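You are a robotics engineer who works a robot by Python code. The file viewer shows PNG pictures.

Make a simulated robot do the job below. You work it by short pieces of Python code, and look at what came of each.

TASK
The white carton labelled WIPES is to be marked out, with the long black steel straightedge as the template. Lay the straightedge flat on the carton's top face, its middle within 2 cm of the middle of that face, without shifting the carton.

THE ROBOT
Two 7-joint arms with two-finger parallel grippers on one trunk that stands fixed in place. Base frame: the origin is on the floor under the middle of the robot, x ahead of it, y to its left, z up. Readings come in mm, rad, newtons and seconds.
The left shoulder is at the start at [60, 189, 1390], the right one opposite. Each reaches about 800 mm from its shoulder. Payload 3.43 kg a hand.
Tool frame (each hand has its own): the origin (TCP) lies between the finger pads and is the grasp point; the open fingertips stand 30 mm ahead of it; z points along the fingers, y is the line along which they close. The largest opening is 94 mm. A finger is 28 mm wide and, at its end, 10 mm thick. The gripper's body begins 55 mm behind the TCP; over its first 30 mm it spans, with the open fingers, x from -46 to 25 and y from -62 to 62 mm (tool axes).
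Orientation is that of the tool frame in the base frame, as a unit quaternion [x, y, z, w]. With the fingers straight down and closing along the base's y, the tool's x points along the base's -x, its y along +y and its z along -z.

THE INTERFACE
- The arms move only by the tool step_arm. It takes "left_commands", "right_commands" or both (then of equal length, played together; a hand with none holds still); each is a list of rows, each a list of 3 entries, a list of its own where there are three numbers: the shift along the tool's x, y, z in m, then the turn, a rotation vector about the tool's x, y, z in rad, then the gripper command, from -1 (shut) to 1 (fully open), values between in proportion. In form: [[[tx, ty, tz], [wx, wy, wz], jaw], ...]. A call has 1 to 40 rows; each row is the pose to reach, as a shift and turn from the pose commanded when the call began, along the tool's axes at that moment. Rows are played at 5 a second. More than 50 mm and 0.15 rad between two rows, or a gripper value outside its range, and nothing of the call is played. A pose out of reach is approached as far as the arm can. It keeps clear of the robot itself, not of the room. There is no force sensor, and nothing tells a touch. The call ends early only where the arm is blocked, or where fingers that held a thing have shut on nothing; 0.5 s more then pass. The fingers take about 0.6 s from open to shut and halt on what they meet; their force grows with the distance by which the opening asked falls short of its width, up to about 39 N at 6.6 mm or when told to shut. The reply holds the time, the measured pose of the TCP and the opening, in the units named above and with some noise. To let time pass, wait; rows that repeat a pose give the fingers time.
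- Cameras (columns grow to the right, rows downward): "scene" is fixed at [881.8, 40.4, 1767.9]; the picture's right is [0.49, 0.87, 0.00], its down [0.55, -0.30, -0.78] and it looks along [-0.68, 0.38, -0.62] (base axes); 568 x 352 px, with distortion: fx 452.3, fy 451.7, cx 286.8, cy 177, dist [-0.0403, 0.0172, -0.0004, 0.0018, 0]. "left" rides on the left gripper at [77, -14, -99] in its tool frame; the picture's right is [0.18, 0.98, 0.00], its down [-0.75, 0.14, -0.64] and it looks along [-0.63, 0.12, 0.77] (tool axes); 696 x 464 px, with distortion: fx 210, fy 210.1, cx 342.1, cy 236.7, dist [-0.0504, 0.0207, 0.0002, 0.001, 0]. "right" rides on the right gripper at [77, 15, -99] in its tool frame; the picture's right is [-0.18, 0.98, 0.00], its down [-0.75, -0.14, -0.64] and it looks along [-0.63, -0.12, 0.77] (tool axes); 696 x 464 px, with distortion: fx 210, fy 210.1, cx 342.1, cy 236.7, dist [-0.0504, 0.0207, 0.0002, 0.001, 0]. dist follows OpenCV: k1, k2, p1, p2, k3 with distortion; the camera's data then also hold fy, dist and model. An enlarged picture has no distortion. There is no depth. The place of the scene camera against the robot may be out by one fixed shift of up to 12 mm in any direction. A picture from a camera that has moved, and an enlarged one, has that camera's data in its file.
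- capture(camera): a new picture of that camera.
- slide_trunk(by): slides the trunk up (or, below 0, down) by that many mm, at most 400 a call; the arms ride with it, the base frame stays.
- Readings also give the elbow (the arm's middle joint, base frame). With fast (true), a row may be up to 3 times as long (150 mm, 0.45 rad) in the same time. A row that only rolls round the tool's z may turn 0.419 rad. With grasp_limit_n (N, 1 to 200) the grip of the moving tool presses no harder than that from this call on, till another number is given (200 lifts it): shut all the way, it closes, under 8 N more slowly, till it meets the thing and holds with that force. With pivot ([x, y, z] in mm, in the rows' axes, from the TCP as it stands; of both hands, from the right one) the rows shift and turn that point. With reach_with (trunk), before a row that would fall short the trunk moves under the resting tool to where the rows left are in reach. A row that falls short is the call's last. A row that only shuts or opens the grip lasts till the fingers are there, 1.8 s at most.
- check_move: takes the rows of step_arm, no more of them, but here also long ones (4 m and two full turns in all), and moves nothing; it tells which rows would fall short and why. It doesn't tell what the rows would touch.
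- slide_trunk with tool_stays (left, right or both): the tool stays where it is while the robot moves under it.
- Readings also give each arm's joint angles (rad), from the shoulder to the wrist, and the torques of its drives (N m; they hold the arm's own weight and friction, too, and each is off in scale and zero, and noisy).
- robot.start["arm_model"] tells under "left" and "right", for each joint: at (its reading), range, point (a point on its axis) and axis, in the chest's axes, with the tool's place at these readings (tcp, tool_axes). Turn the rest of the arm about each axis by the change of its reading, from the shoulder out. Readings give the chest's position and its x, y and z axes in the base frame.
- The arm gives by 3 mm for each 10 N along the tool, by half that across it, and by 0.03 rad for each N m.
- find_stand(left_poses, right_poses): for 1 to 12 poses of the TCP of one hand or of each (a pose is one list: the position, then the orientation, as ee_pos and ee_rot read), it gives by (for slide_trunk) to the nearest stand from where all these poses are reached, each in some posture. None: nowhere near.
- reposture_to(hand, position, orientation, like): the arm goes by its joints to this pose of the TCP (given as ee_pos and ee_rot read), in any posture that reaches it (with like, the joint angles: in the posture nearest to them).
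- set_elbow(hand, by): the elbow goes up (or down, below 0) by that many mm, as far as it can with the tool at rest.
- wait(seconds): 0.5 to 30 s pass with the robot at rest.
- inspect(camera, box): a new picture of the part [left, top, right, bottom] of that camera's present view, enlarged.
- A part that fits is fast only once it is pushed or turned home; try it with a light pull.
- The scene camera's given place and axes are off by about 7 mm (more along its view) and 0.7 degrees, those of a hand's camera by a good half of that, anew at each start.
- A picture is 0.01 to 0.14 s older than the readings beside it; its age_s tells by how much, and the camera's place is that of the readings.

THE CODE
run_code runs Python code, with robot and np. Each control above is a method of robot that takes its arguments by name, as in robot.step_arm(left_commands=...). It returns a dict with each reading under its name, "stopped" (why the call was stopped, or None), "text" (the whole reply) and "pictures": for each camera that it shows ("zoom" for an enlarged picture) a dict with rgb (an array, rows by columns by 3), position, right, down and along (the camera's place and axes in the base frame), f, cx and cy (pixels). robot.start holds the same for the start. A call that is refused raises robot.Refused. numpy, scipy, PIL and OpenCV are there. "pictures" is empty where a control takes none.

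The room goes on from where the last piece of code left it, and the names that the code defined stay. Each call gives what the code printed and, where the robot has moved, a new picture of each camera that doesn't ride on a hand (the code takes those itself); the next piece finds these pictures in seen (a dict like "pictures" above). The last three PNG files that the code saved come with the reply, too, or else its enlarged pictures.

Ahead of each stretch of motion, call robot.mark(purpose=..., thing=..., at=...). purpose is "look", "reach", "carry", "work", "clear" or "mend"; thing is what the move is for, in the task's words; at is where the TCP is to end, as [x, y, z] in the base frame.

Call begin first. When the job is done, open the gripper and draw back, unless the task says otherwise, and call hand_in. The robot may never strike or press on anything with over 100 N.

Request:
begin()

```text
The code runs in /workdir/runs/start0.
time_s: 0.0
left_ee_pos: [65.6, 452.4, 1359.6]
left_ee_rot: [0.0, 1.0, -0.001, 0.0]
left_grip_width: 93.9
left_joint angles: [1.55, 0.03, -0.089, 2.311, 0.0, 0.89, -1.55]
left_joint torques: [0.17, -8.14, -4.85, -5.3, 0.02, -0.05, 0.0]
left_elbow: [59.9, 218.7, 1707.5]
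right_ee_pos: [282.3, 47.6, 1362.9]
right_ee_rot: [0.0, 1.0, 0.0, 0.0]
right_grip_width: 94.2
right_joint angles: [-0.813, 0.175, -0.035, 2.059, 0.0, 0.944, 0.813]
right_joint torques: [0.17, -6.31, -8.57, -3.55, 0.04, 0.02, 0.02]
right_elbow: [116.3, -127.7, 1699.5]
trunk travel left (down, up): [-962.0, 28.0]
chest position: [0.3, 1.1, 1389.3]
chest axes: [[1.0, -0.0002, 0.0], [0.0002, 1.0, -0.0011], [0.0, 0.0011, 1.0]]
at 0 s; pictures: scene
```

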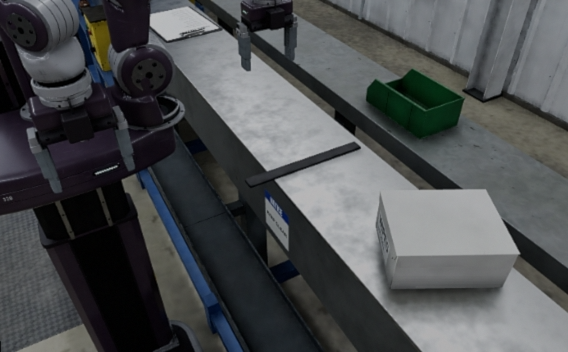

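```python
import numpy as np, cv2
from PIL import Image
print(robot.start.keys())
print(robot.start["arm_model"])
p=robot.start['pictures']['scene']
print({k:v for k,v in p.items() if k!='rgb'})
def save(pic,name,s=1):
    im=Image.fromarray(pic['rgb'])
    if s!=1: im=im.resize((int(im.width*s),int(im.height*s)),Image.BICUBIC)
    im.save(name)
save(p,'s.png',2)
L=robot.capture(camera='left'); R=robot.capture(camera='right')
save(L['pictures']['left'],'l.png',1.5);save(R['pictures']['right'],'r.png',1.5)
print({k:v for k,v in L['pictures']['left'].items() if k!='rgb'})
print(L['text'])
```

```text
dict_keys(['stopped', 'text', 'time_s', 'left_ee_pos', 'left_ee_rot', 'left_grip_width', 'left_joint angles', 'left_joint torques', 'left_elbow', 'right_ee_pos', 'right_ee_rot', 'right_grip_width', 'right_joint angles', 'right_joint torques', 'right_elbow', 'trunk travel left (down, up)', 'chest position', 'chest axes', 'pictures', 'arm_model'])
{'left': {'at': [1.55003, 0.0295, -0.08849, 2.31012, 0.0, 0.89064, -1.55003], 'range': [[-2.25147, 2.25147], [-0.31416, 2.70526], [-0.45379, 1.65806], [0.03491, 2.56563], [-2.86234, 2.86234], [-2.00713, 0.95993], [-3.00197, 3.00197]], 'point': [[60.0, 187.4, -99.4], [59.9, 187.2, 0.6], [60.0, 191.7, 159.3], [60.6, 216.8, 319.9], [62.4, 305.9, 292.5], [65.4, 449.0, 177.0], [65.4, 449.1, 107.0]], 'axis': [[0.0, -0.0011, 1.0], [-0.9998, 0.0207, 0.0], [-0.9998, 0.0207, 0.0], [-0.9998, 0.0207, 0.0], [-0.0161, -0.778, 0.6281], [-0.9998, 0.0207, 0.0], [0.0, -0.0011, 1.0]], 'slides': [False, False, False, False, False, False, False], 'tcp': [65.4, 449.2, -28.0], 'tool_axes': [[-1.0, 0.0001, 0.0], [0.0001, 1.0, 0.0011], [0.0, 0.0011, -1.0]]}, 'right': {'at': [-0.81315, 0.17383, -0.0356, 2.05862, 0.00017, 0.94457, 0.81297], 'range': [[-2.25147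, 2.25147], [-0.31416, 2.70526], [-0.45379, 1.65806], [0.03491, 2.56563], [-2.86234, 2.86234], [-2.00713, 0.95993], [-3.00197, 3.00197]], 'point': [[60.0, -190.3, -99.8], [59.9, -190.4, 0.2], [78.8, -170.7, 156.6], [117.4, -130.0, 309.1], [179.6, -64.3, 286.6], [282.0, 44.1, 178.9], [282.1, 44.2, 108.9]], 'axis': [[0.0, 0.0011, -1.0], [-0.7264, 0.6872, 0.0008], [-0.7264, 0.6872, 0.0008], [-0.7264, 0.6872, 0.0008], [0.5569, 0.5893, -0.5852], [-0.7264, 0.6873, 0.0009], [0.0001, 0.0014, -1.0]], 'slides': [False, False, False, False, False, False, False], 'tcp': [282.1, 44.4, -26.1], 'tool_axes': [[-1.0, 0.0, -0.0001], [0.0, 1.0, 0.0014], [0.0001, 0.0014, -1.0]]}}
{'position': array([ 881.8,   40.4, 1767.9]), 'right': array([0.4862, 0.8738, 0.    ]), 'down': array([ 0.5459, -0.3038, -0.7808]), 'along': array([-0.6823,  0.3796, -0.6248]), 'f': 452.3, 'cx': 286.8, 'cy': 177.0, 'fy': 451.7, 'dist': array([-0.0403,  0.0172, -0.0004,  0.0018,  0.    ]), 'model': 'radial', 'age_s': 0.099}
{'position': array([ -10.8,  439.3, 1458.4]), 'right': array([-0.1848,  0.9828, -0.0019]), 'down': array([0.7531, 0.1428, 0.6422]), 'along': array([ 0.6314,  0.1173, -0.7666]), 'f': 210.0, 'cx': 342.1, 'cy': 236.7, 'fy': 210.1, 'dist': array([-0.0504,  0.0207,  0.0002,  0.001 ,  0.    ]), 'model': 'radial', 'age_s': 0.041}
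taken
at 0 s; pictures: s.png, l.png, r.png
```

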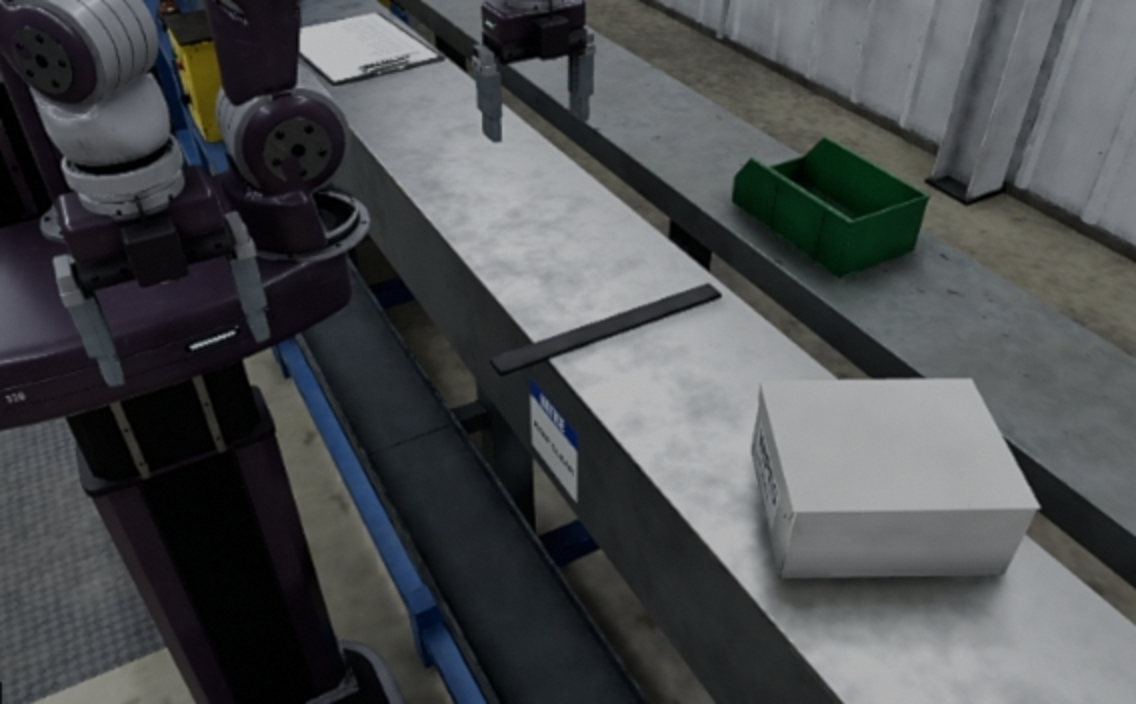

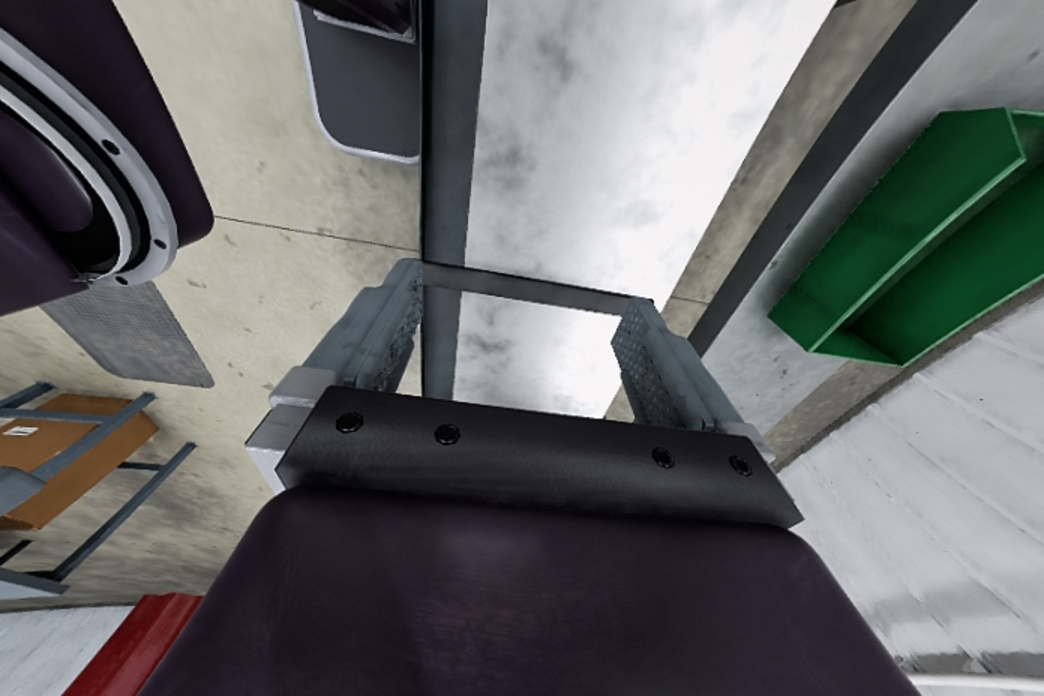

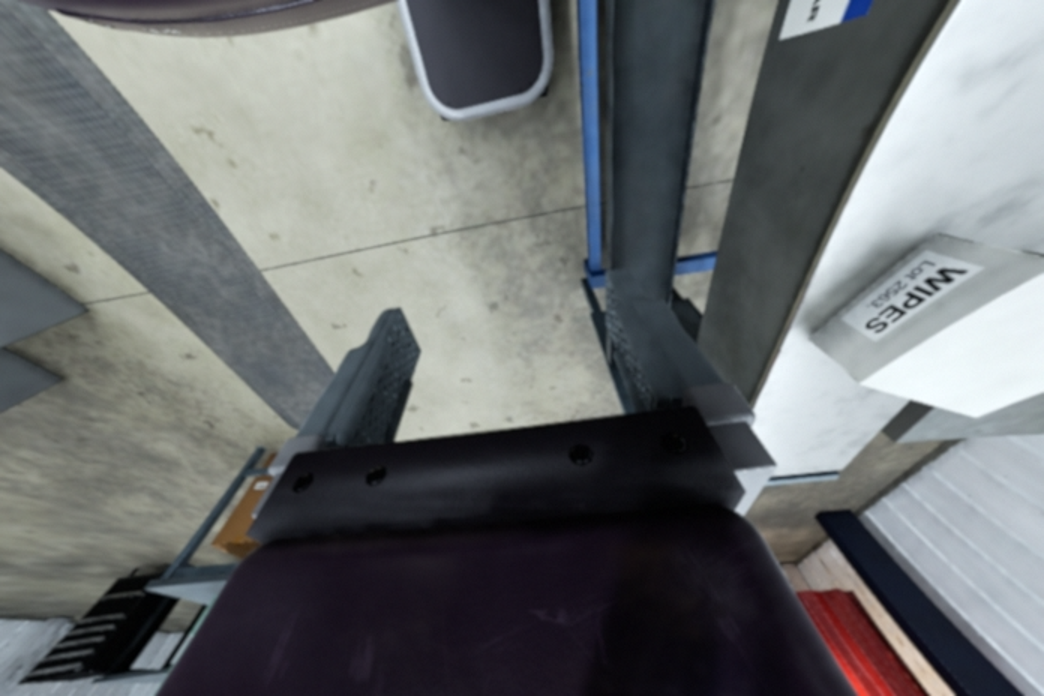

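```python
Z={}
def zoom(cam,box,name):
    r=robot.inspect(camera=cam,box=box); p=r['pictures']['zoom']; Z[name]=p; save(p,name+'.png')
    print(name,p['rgb'].shape,{k:v for k,v in p.items() if k!='rgb'}); return p
zoom('scene',[235,125,375,205],'z1');zoom('scene',[365,175,535,305],'z2');zoom('left',[260,150,460,250],'z3')
```

```text
z1 (351, 568, 3) {'position': array([ 881.8,   40.4, 1767.9]), 'right': array([0.4862, 0.8738, 0.    ]), 'down': array([ 0.5459, -0.3038, -0.7808]), 'along': array([-0.6823,  0.3796, -0.6248]), 'f': 1833.8, 'cx': 210.1, 'cy': 224.1, 'age_s': 0.099}
z2 (351, 568, 3) {'position': array([ 881.8,   40.4, 1767.9]), 'right': array([0.4862, 0.8738, 0.    ]), 'down': array([ 0.5459, -0.3038, -0.7808]), 'along': array([-0.6823,  0.3796, -0.6248]), 'f': 1205.5, 'cx': -154.4, 'cy': 5.2, 'age_s': 0.099}
z3 (460, 696, 3) {'position': array([ -10.8,  439.3, 1458.4]), 'right': array([-0.1848,  0.9828, -0.0019]), 'down': array([0.7531, 0.1428, 0.6422]), 'along': array([ 0.6314,  0.1173, -0.7666]), 'f': 717.9, 'cx': 285.4, 'cy': 357.8, 'age_s': 0.041}
at 0 s; pictures: z1.png, z2.png, z3.png
```

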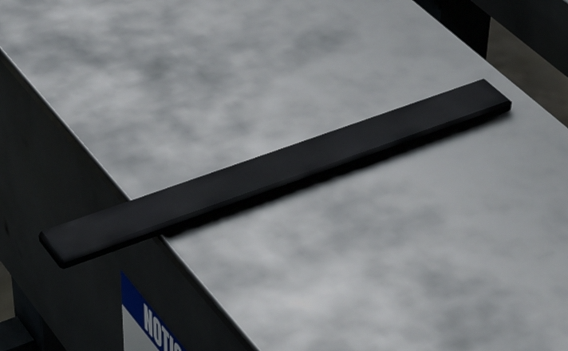

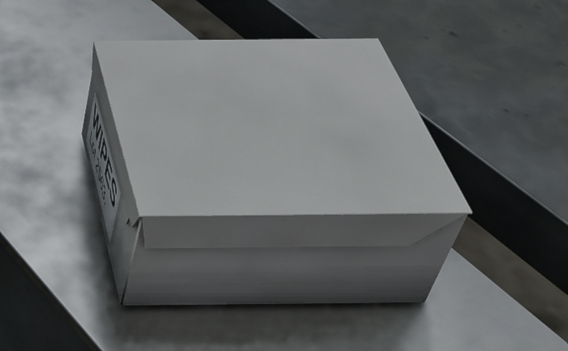

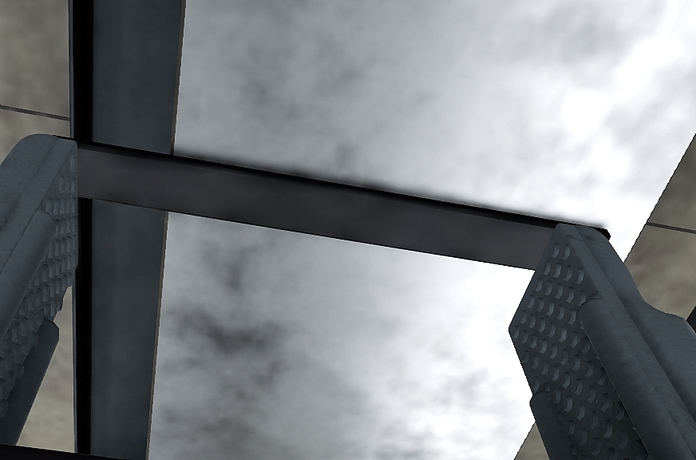

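```python
def gam(name,g=0.5,s=2):
    a=(255*(Z[name]['rgb']/255.)**g).astype(np.uint8)
    im=Image.fromarray(a); im.resize((im.width*s,im.height*s),Image.BICUBIC).save(name+'.png')
zoom('scene',[235,155,305,200],'z4');zoom('scene',[310,125,380,170],'z5');zoom('right',[520,135,696,295],'z6')
gam('z4');gam('z5');gam('z6',1.5)
```

```text
z4 (351, 568, 3) {'position': array([ 881.8,   40.4, 1767.9]), 'right': array([0.4862, 0.8738, 0.    ]), 'down': array([ 0.5459, -0.3038, -0.7808]), 'along': array([-0.6823,  0.3796, -0.6248]), 'f': 3519.7, 'cx': 414.9, 'cy': 171.6, 'age_s': 0.099}
z5 (351, 568, 3) {'position': array([ 881.8,   40.4, 1767.9]), 'right': array([0.4862, 0.8738, 0.    ]), 'down': array([ 0.5459, -0.3038, -0.7808]), 'along': array([-0.6823,  0.3796, -0.6248]), 'f': 3519.7, 'cx': -169.3, 'cy': 405.3, 'age_s': 0.099}
z6 (460, 696, 3) {'position': array([ 204.2,   62. , 1463.4]), 'right': array([ 0.1844,  0.9829, -0.002 ]), 'down': array([ 0.7537, -0.1402,  0.6421]), 'along': array([ 0.6308, -0.12  , -0.7667]), 'f': 587.3, 'cx': -391.5, 'cy': 292.5, 'age_s': 0.036}
at 0 s; pictures: z4.png, z5.png, z6.png
```

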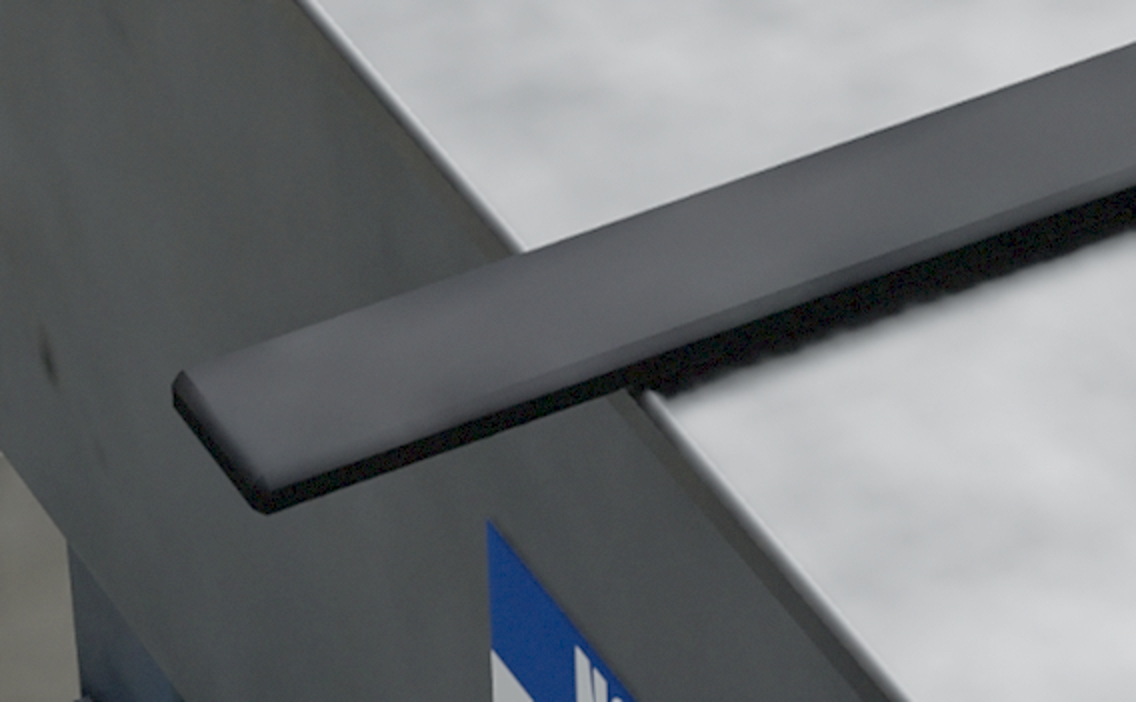

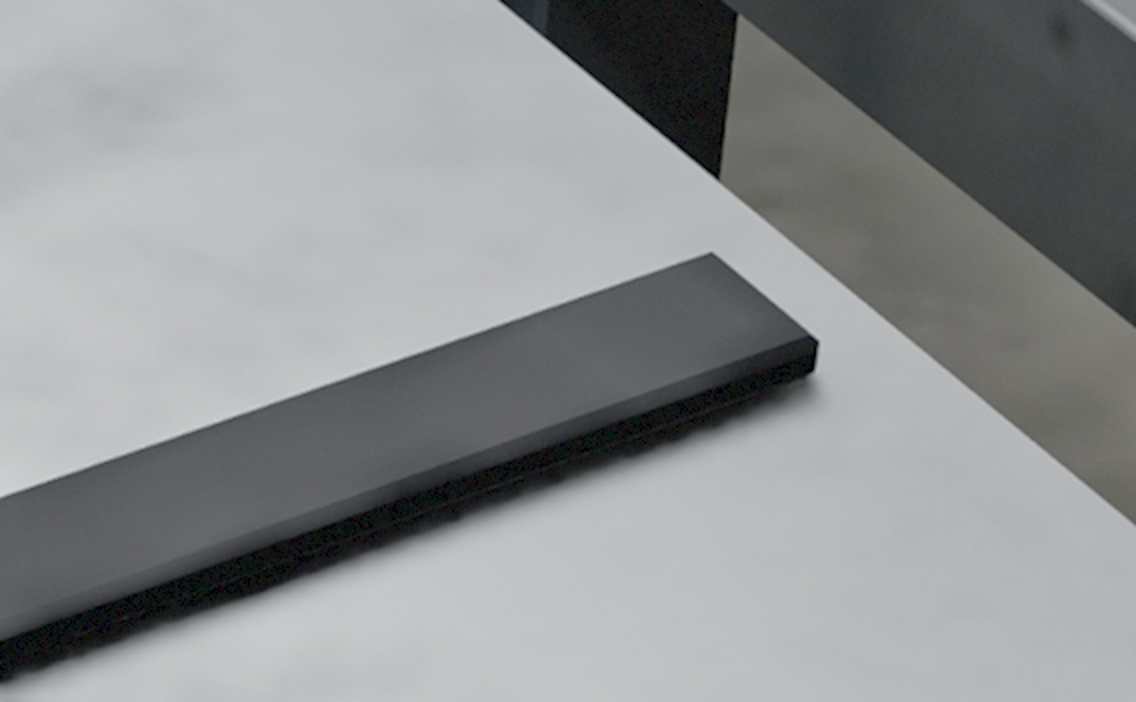

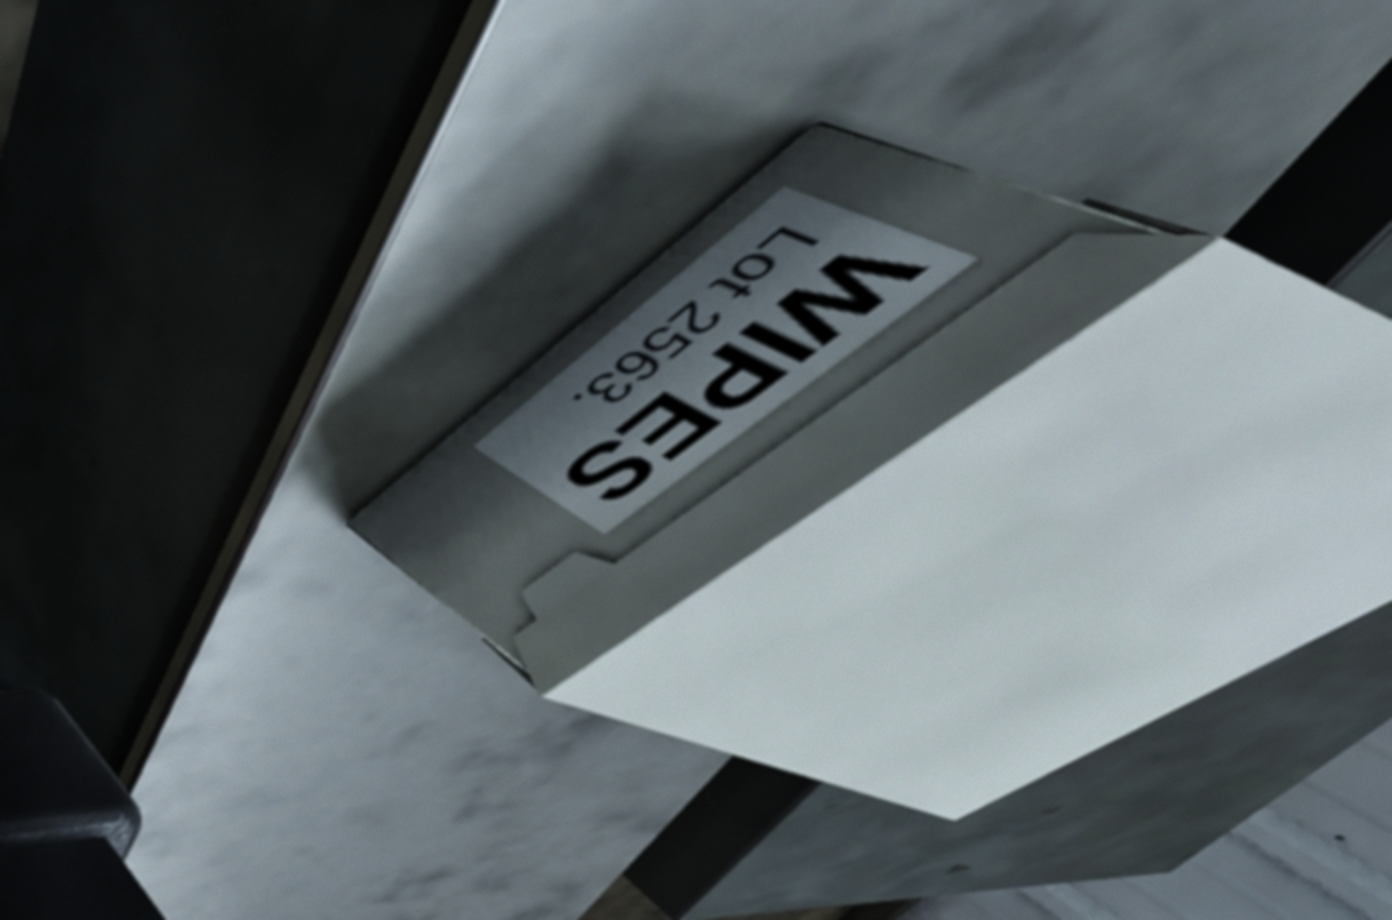

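```python
def ray(p,u,v):
    if 'dist' in p:
        K=np.array([[p['f'],0,p['cx']],[0,p.get('fy',p['f']),p['cy']],[0,0,1]])
        x,y=cv2.undistortPoints(np.array([[[u,v]]],float),K,np.array(p['dist']))[0,0]
    else: x,y=(u-p['cx'])/p['f'],(v-p['cy'])/p['f']
    d=x*np.array(p['right'])+y*np.array(p['down'])+np.array(p['along'])
    return np.array(p['position'],float),d/np.linalg.norm(d)
def tri(*rs):
    A=np.zeros((3,3));b=np.zeros(3)
    for o,d in rs:
        M=np.eye(3)-np.outer(d,d);A+=M;b+=M@o
    X=np.linalg.solve(A,b)
    return X.round(1),[round(float(np.linalg.norm(np.cross(X-o,d))),1) for o,d in rs]
def atz(r,z):
    o,d=r; return (o+d*(z-o[2])/d[2]).round(1)
def proj(p,X):
    X=np.array(X,float)-p['position']; c=np.array([X@p['right'],X@p['down'],X@p['along']])
    if 'dist' in p:
        K=np.array([[p['f'],0,p['cx']],[0,p.get('fy',p['f']),p['cy']],[0,0,1]])
        return cv2.projectPoints(c[None],np.zeros(3),np.zeros(3),K,np.array(p['dist']))[0][0,0]
    return np.array([p['f']*c[0]/c[2]+p['cx'],p['f']*c[1]/c[2]+p['cy']])
print('top A',tri(ray(Z['z2'],93.5,42),ray(Z['z6'],610,118)))
print('top B',tri(ray(Z['z2'],139,216),ray(Z['z6'],271,347.5)))
print('top C',tri(ray(Z['z2'],472,212.5),ray(Z['z6'],477.5,410)))
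print('bot A',tri(ray(Z['z2'],82,135),ray(Z['z6'],409,62)))
print('bot B',tri(ray(Z['z2'],121,305),ray(Z['z6'],174,261)))
print('ruler near -x',tri(ray(Z['z4'],91,186),ray(Z['z3'],55,137)))
print('ruler far -x',tri(ray(Z['z5'],356,126),ray(Z['z3'],610,236)))
for z in (950,970,990):
    print(z,[atz(ray(Z['z2'],*q),z+100) for q in [(93.5,42),(139,216),(472,212.5),(378.5,38.5)]])
    print([atz(ray(Z[n],*q),z) for n,q in [('z4',(91,186)),('z4',(134,244)),('z5',(356,126)),('z5',(408,170))]])
```

```text
top A (array([ 399.9,  506.3, 1205.8]), [8.7, 8.7])
top B (array([ 540.3,  430.1, 1204.9]), [7.6, 7.6])
top C (array([ 638.1,  608.1, 1204.6]), [8.9, 8.9])
bot A (array([ 403.7,  506.1, 1117.7]), [8.2, 8.2])
bot B (array([ 539. ,  433. , 1115.9]), [7.3, 7.3])
ruler near -x (array([ 144.7,  350.2, 1126.8]), [6.3, 6.3])
ruler far -x (array([ 145.9,  640.7, 1133. ]), [1.6, 1.6])
950 [array([ 255.7,  649.1, 1050. ]), array([ 440. ,  548.8, 1050. ]), array([ 564.2,  779.4, 1050. ]), array([ 379.5,  881.7, 1050. ])]
[array([-62.2, 428.4, 950. ]), array([-24.2, 427.9, 950. ]), array([-67.2, 816.6, 950. ]), array([-31. , 816.3, 950. ])]
970 [array([ 273.2,  632.2, 1070. ]), array([ 452.3,  534.6, 1070. ]), array([ 573.1,  758.8, 1070. ]), array([ 393.4,  858.3, 1070. ])]
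[array([-39.1, 419. , 970. ]), array([ -2. , 418.4, 970. ]), array([-44. , 797.6, 970. ]), array([ -8.7, 797.4, 970. ])]
990 [array([ 290.6,  615.2, 1090. ]), array([ 464.6,  520.5, 1090. ]), array([ 581.9,  738.2, 1090. ]), array([ 407.4,  834.8, 1090. ])]
[array([-16. , 409.5, 990. ]), array([ 20.1, 408.9, 990. ]), array([-20.8, 778.6, 990. ]), array([ 13.6, 778.4, 990. ])]
at 0 s; pictures: none, as the robot has not moved
```

```python
zoom('scene',[220,10,315,80],'z7');zoom('scene',[15,95,150,200],'z8');zoom('left',[180,150,520,320],'z9')
gam('z7',0.7);gam('z8',0.7);gam('z9',0.7)
```

```text
z7 (351, 568, 3) {'position': array([ 881.8,   40.4, 1767.9]), 'right': array([0.4862, 0.8738, 0.    ]), 'down': array([ 0.5459, -0.3038, -0.7808]), 'along': array([-0.6823,  0.3796, -0.6248]), 'f': 2237.5, 'cx': 380.6, 'cy': 832.2, 'age_s': 0.099}
z8 (351, 568, 3) {'position': array([ 881.8,   40.4, 1767.9]), 'right': array([0.4862, 0.8738, 0.    ]), 'down': array([ 0.5459, -0.3038, -0.7808]), 'along': array([-0.6823,  0.3796, -0.6248]), 'f': 1487.1, 'cx': 963.3, 'cy': 273.8, 'age_s': 0.099}
z9 (460, 696, 3) {'position': array([ -10.8,  439.3, 1458.4]), 'right': array([-0.1848,  0.9828, -0.0019]), 'down': array([0.7531, 0.1428, 0.6422]), 'along': array([ 0.6314,  0.1173, -0.7666]), 'f': 417.7, 'cx': 332.3, 'cy': 233.4, 'age_s': 0.041}
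at 0 s; pictures: z7.png, z8.png, z9.png
```

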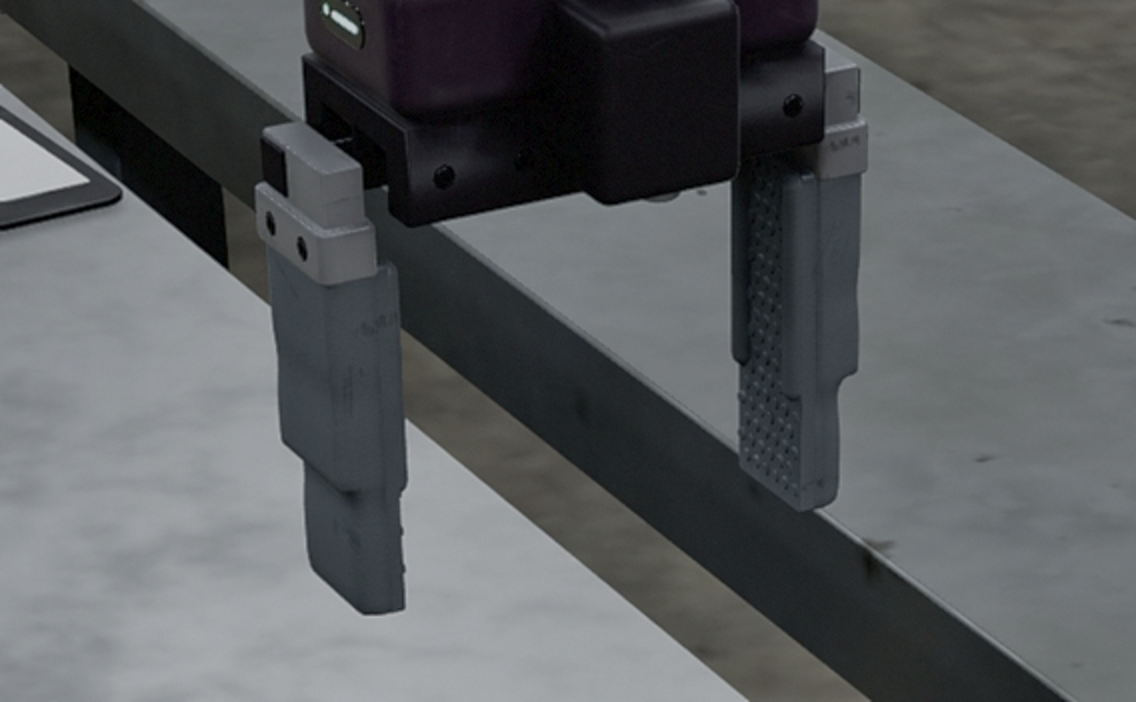

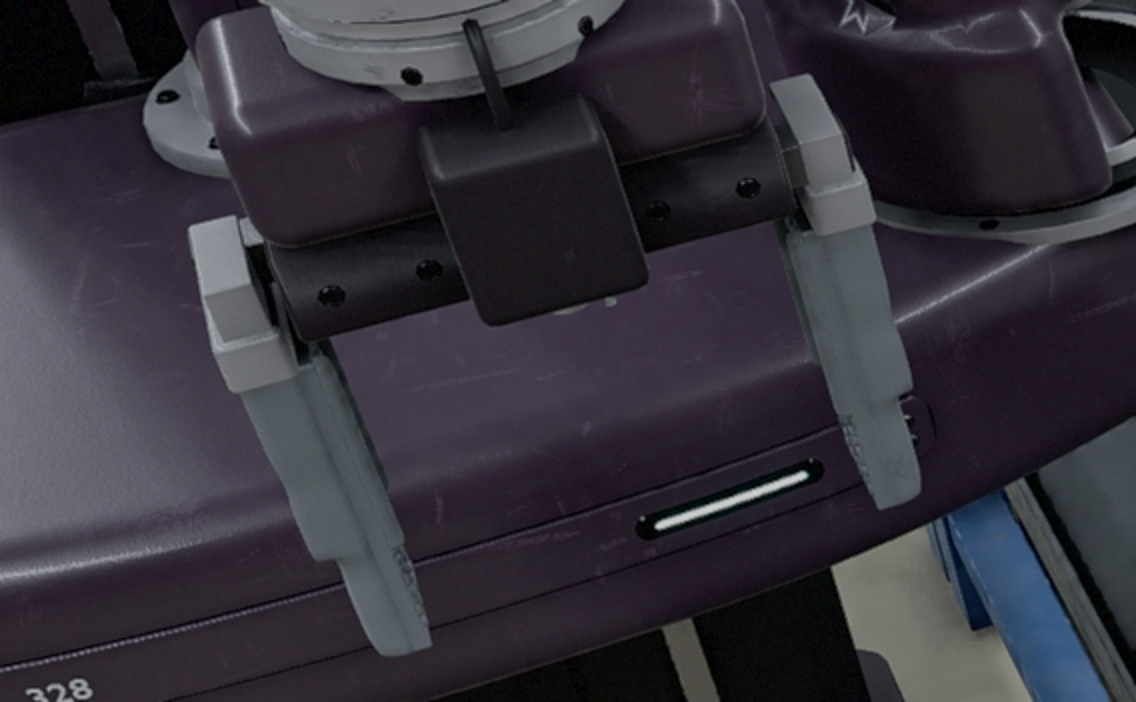

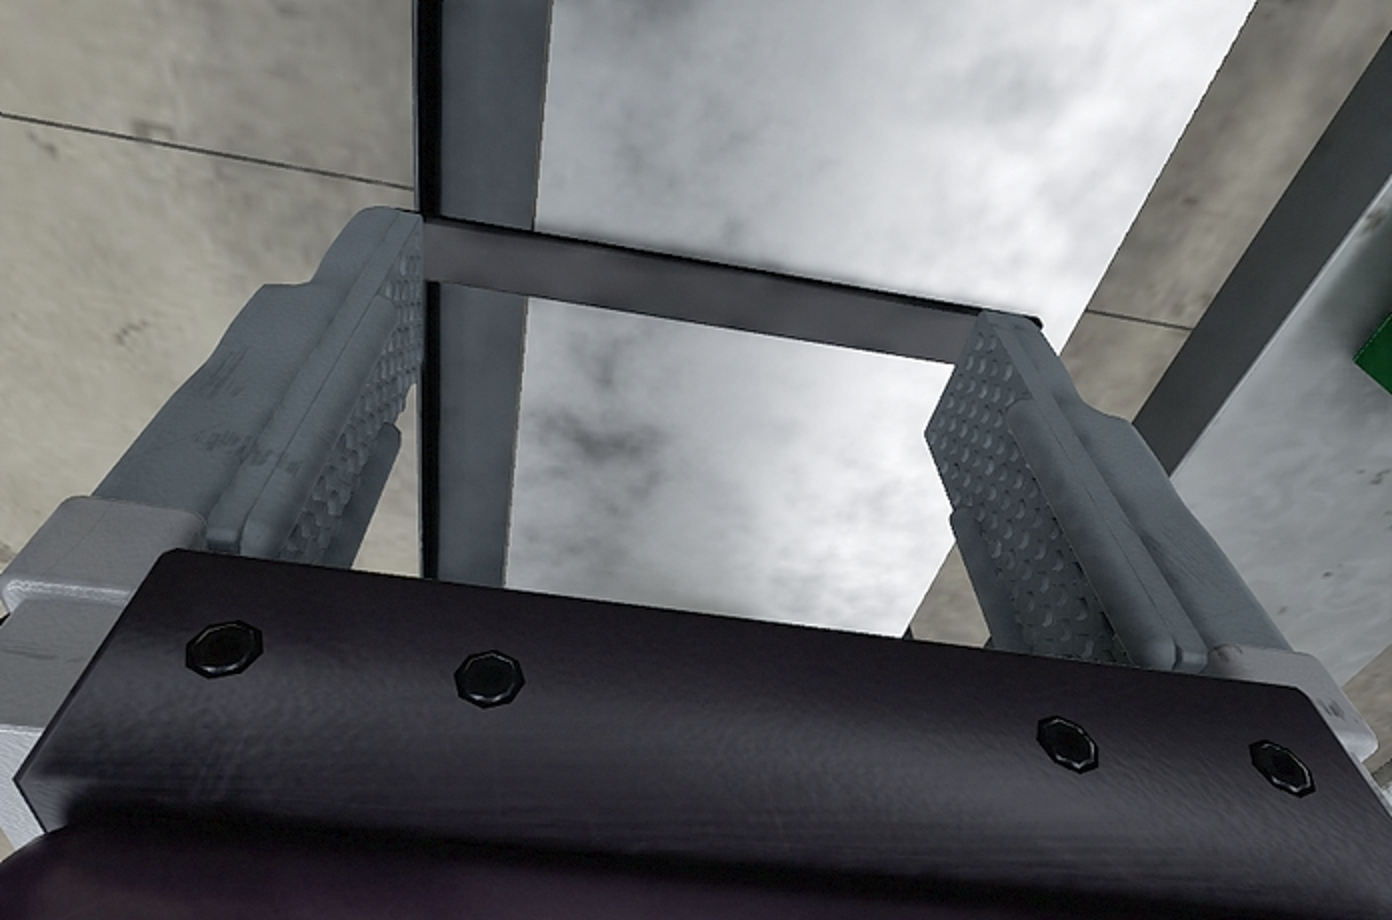

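```python
from scipy.spatial.transform import Rotation as Rot
from scipy.optimize import least_squares
S=robot.start
def pose(r,h='left'): return np.array(r[h+'_ee_pos'],float),Rot.from_quat(r[h+'_ee_rot'])
PL,RL=pose(S);PR,RR=pose(S,'right')
for n,P,R_ in (('z7',PL,RL),('z8',PR,RR),('z9',PL,RL)):
    print(n,[(q,(2*proj(Z[n],P+R_.apply(q))).round()) for q in [(-13,-47,30),(13,-47,30),(-13,47,30),(13,47,30)]])
zoom('right',[180,160,520,330],'z10');gam('z10',0.7)
zoom('left',[260,0,600,290],'z11');gam('z11',1)
zoom('right',[450,0,696,290],'z12');gam('z12',1)
print([(q,(2*proj(Z['z10'],PR+RR.apply(q))).round()) for q in [(-13,-47,30),(13,-47,30),(-13,47,30),(13,47,30)]])
```

```text
z7 [((-13, -47, 30), array([427., 699.])), ((13, -47, 30), array([376., 652.])), ((-13, 47, 30), array([808., 606.])), ((13, 47, 30), array([752., 562.]))]
z8 [((-13, -47, 30), array([478., 691.])), ((13, -47, 30), array([460., 624.])), ((-13, 47, 30), array([905., 561.])), ((13, 47, 30), array([878., 501.]))]
z9 [((-13, -47, 30), array([390., 355.])), ((13, -47, 30), array([386., 220.])), ((-13, 47, 30), array([885., 431.])), ((13, 47, 30), array([937., 315.]))]
z10 (460, 696, 3) {'position': array([ 204.2,   62. , 1463.4]), 'right': array([ 0.1844,  0.9829, -0.002 ]), 'down': array([ 0.7537, -0.1402,  0.6421]), 'along': array([ 0.6308, -0.12  , -0.7667]), 'f': 417.7, 'cx': 332.3, 'cy': 212.8, 'age_s': 0.036}
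z11 (460, 696, 3) {'position': array([ -10.8,  439.3, 1458.4]), 'right': array([-0.1848,  0.9828, -0.0019]), 'down': array([0.7531, 0.1428, 0.6422]), 'along': array([ 0.6314,  0.1173, -0.7666]), 'f': 323.3, 'cx': 210.1, 'cy': 375.7, 'age_s': 0.041}
z12 (460, 696, 3) {'position': array([ 204.2,   62. , 1463.4]), 'right': array([ 0.1844,  0.9829, -0.002 ]), 'down': array([ 0.7537, -0.1402,  0.6421]), 'along': array([ 0.6308, -0.12  , -0.7667]), 'f': 324.1, 'cx': 58.7, 'cy': 375.2, 'age_s': 0.036}
[((-13, -47, 30), array([445., 393.])), ((13, -47, 30), array([394., 279.])), ((-13, 47, 30), array([932., 318.])), ((13, 47, 30), array([934., 186.]))]
at 0 s; pictures: z10.png, z11.png, z12.png
```

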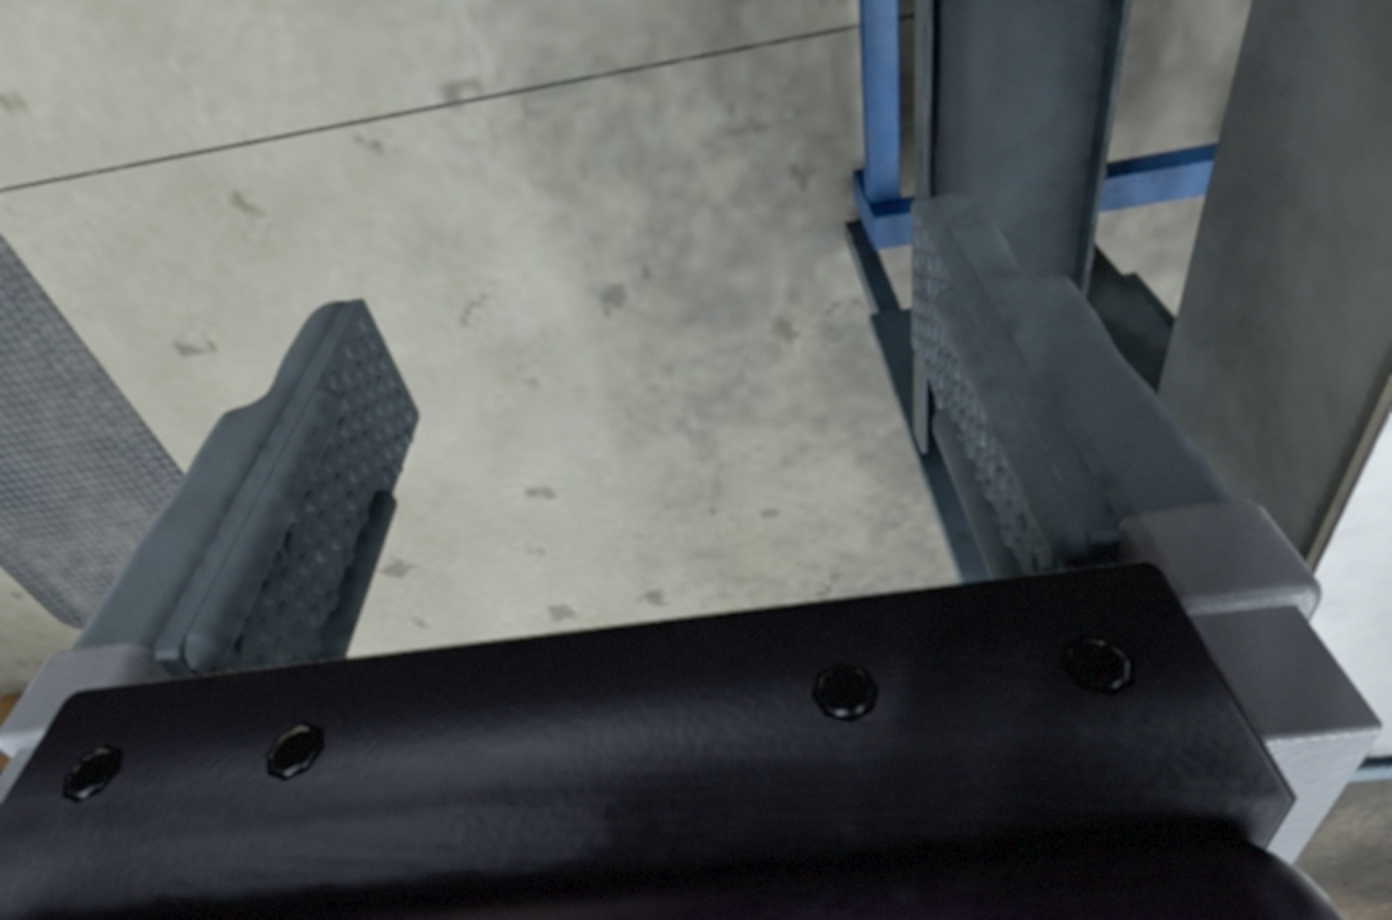

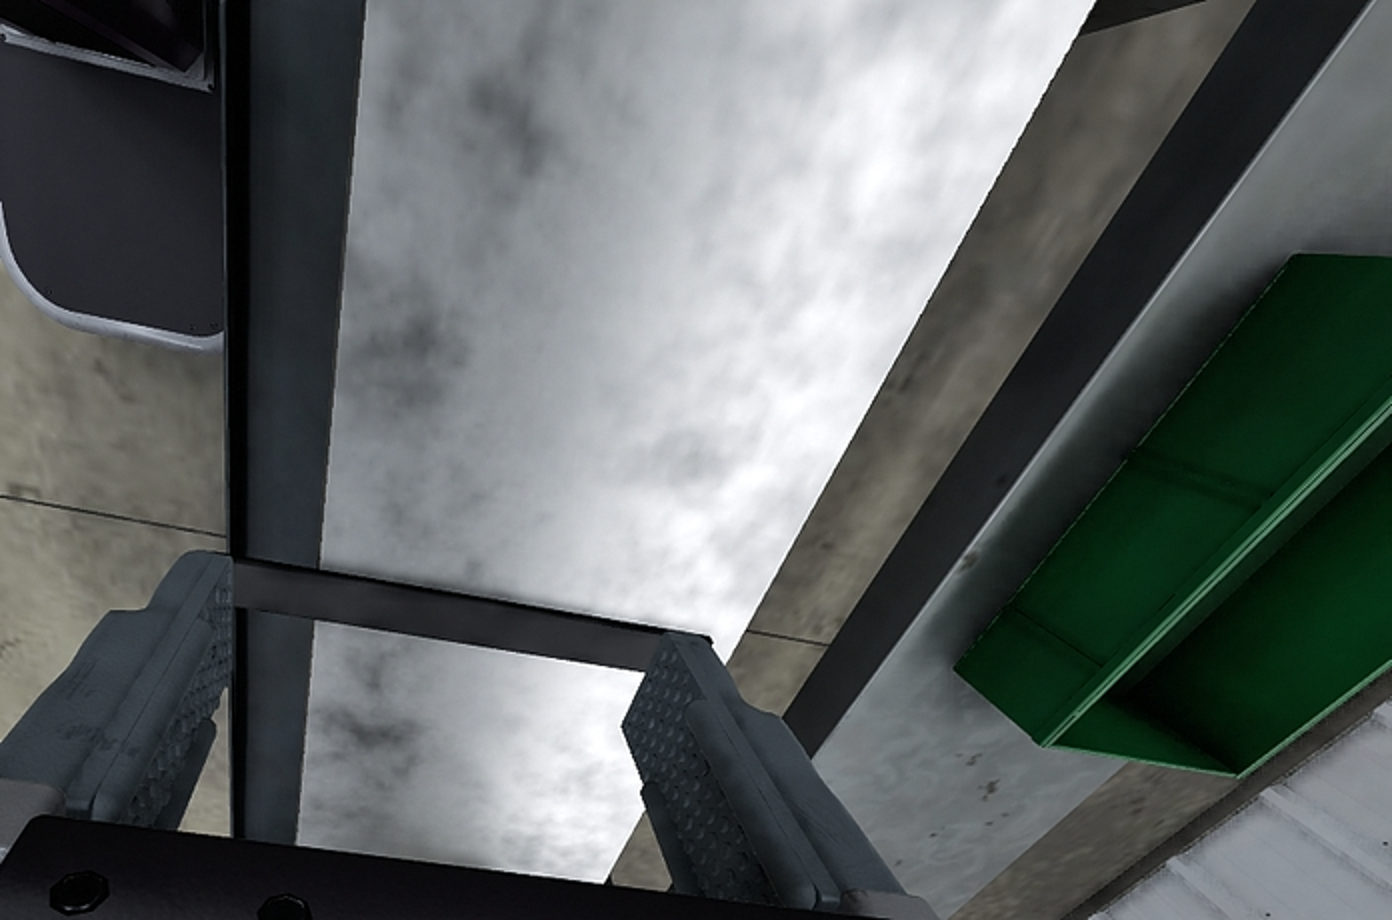

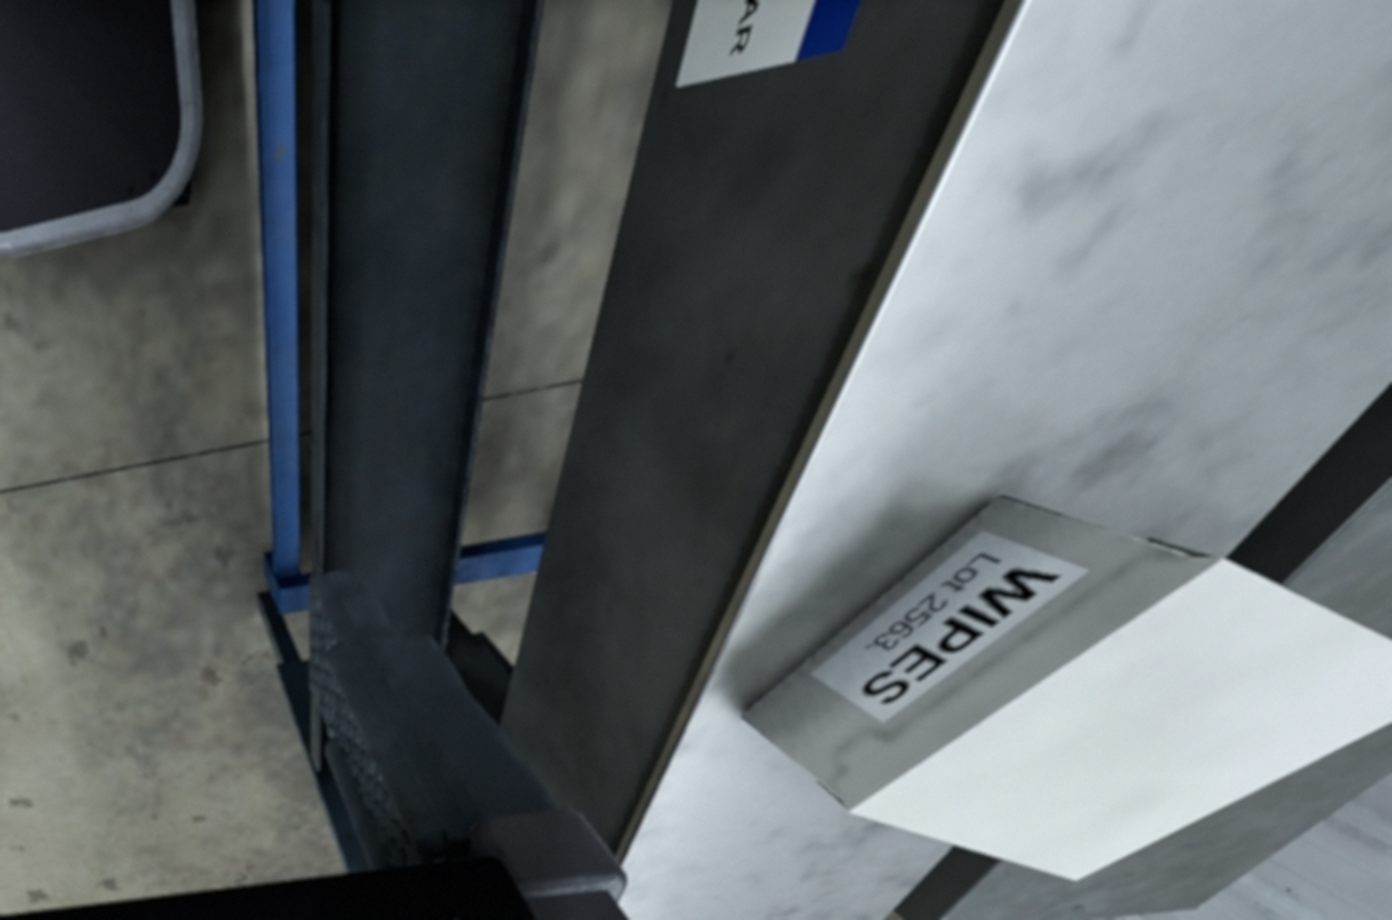

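```python
zoom('scene',[355,60,475,145],'z13');zoom('scene',[240,180,350,260],'z14');zoom('scene',[120,0,568,352],'z15')
gam('z13',0.7);gam('z14',0.7);gam('z15',0.8)
```

```text
z13 (351, 568, 3) {'position': array([ 881.8,   40.4, 1767.9]), 'right': array([0.4862, 0.8738, 0.    ]), 'down': array([ 0.5459, -0.3038, -0.7808]), 'along': array([-0.6823,  0.3796, -0.6248]), 'f': 1847.5, 'cx': -242.1, 'cy': 481.7, 'age_s': 0.099}
z14 (351, 568, 3) {'position': array([ 881.8,   40.4, 1767.9]), 'right': array([0.4862, 0.8738, 0.    ]), 'down': array([ 0.5459, -0.3038, -0.7808]), 'along': array([-0.6823,  0.3796, -0.6248]), 'f': 1976.2, 'cx': 248.1, 'cy': -13.0, 'age_s': 0.099}
z15 (351, 568, 3) {'position': array([ 881.8,   40.4, 1767.9]), 'right': array([0.4862, 0.8738, 0.    ]), 'down': array([ 0.5459, -0.3038, -0.7808]), 'along': array([-0.6823,  0.3796, -0.6248]), 'f': 443.7, 'cx': 280.5, 'cy': 176.3, 'age_s': 0.099}
at 0 s; pictures: z13.png, z14.png, z15.png
```

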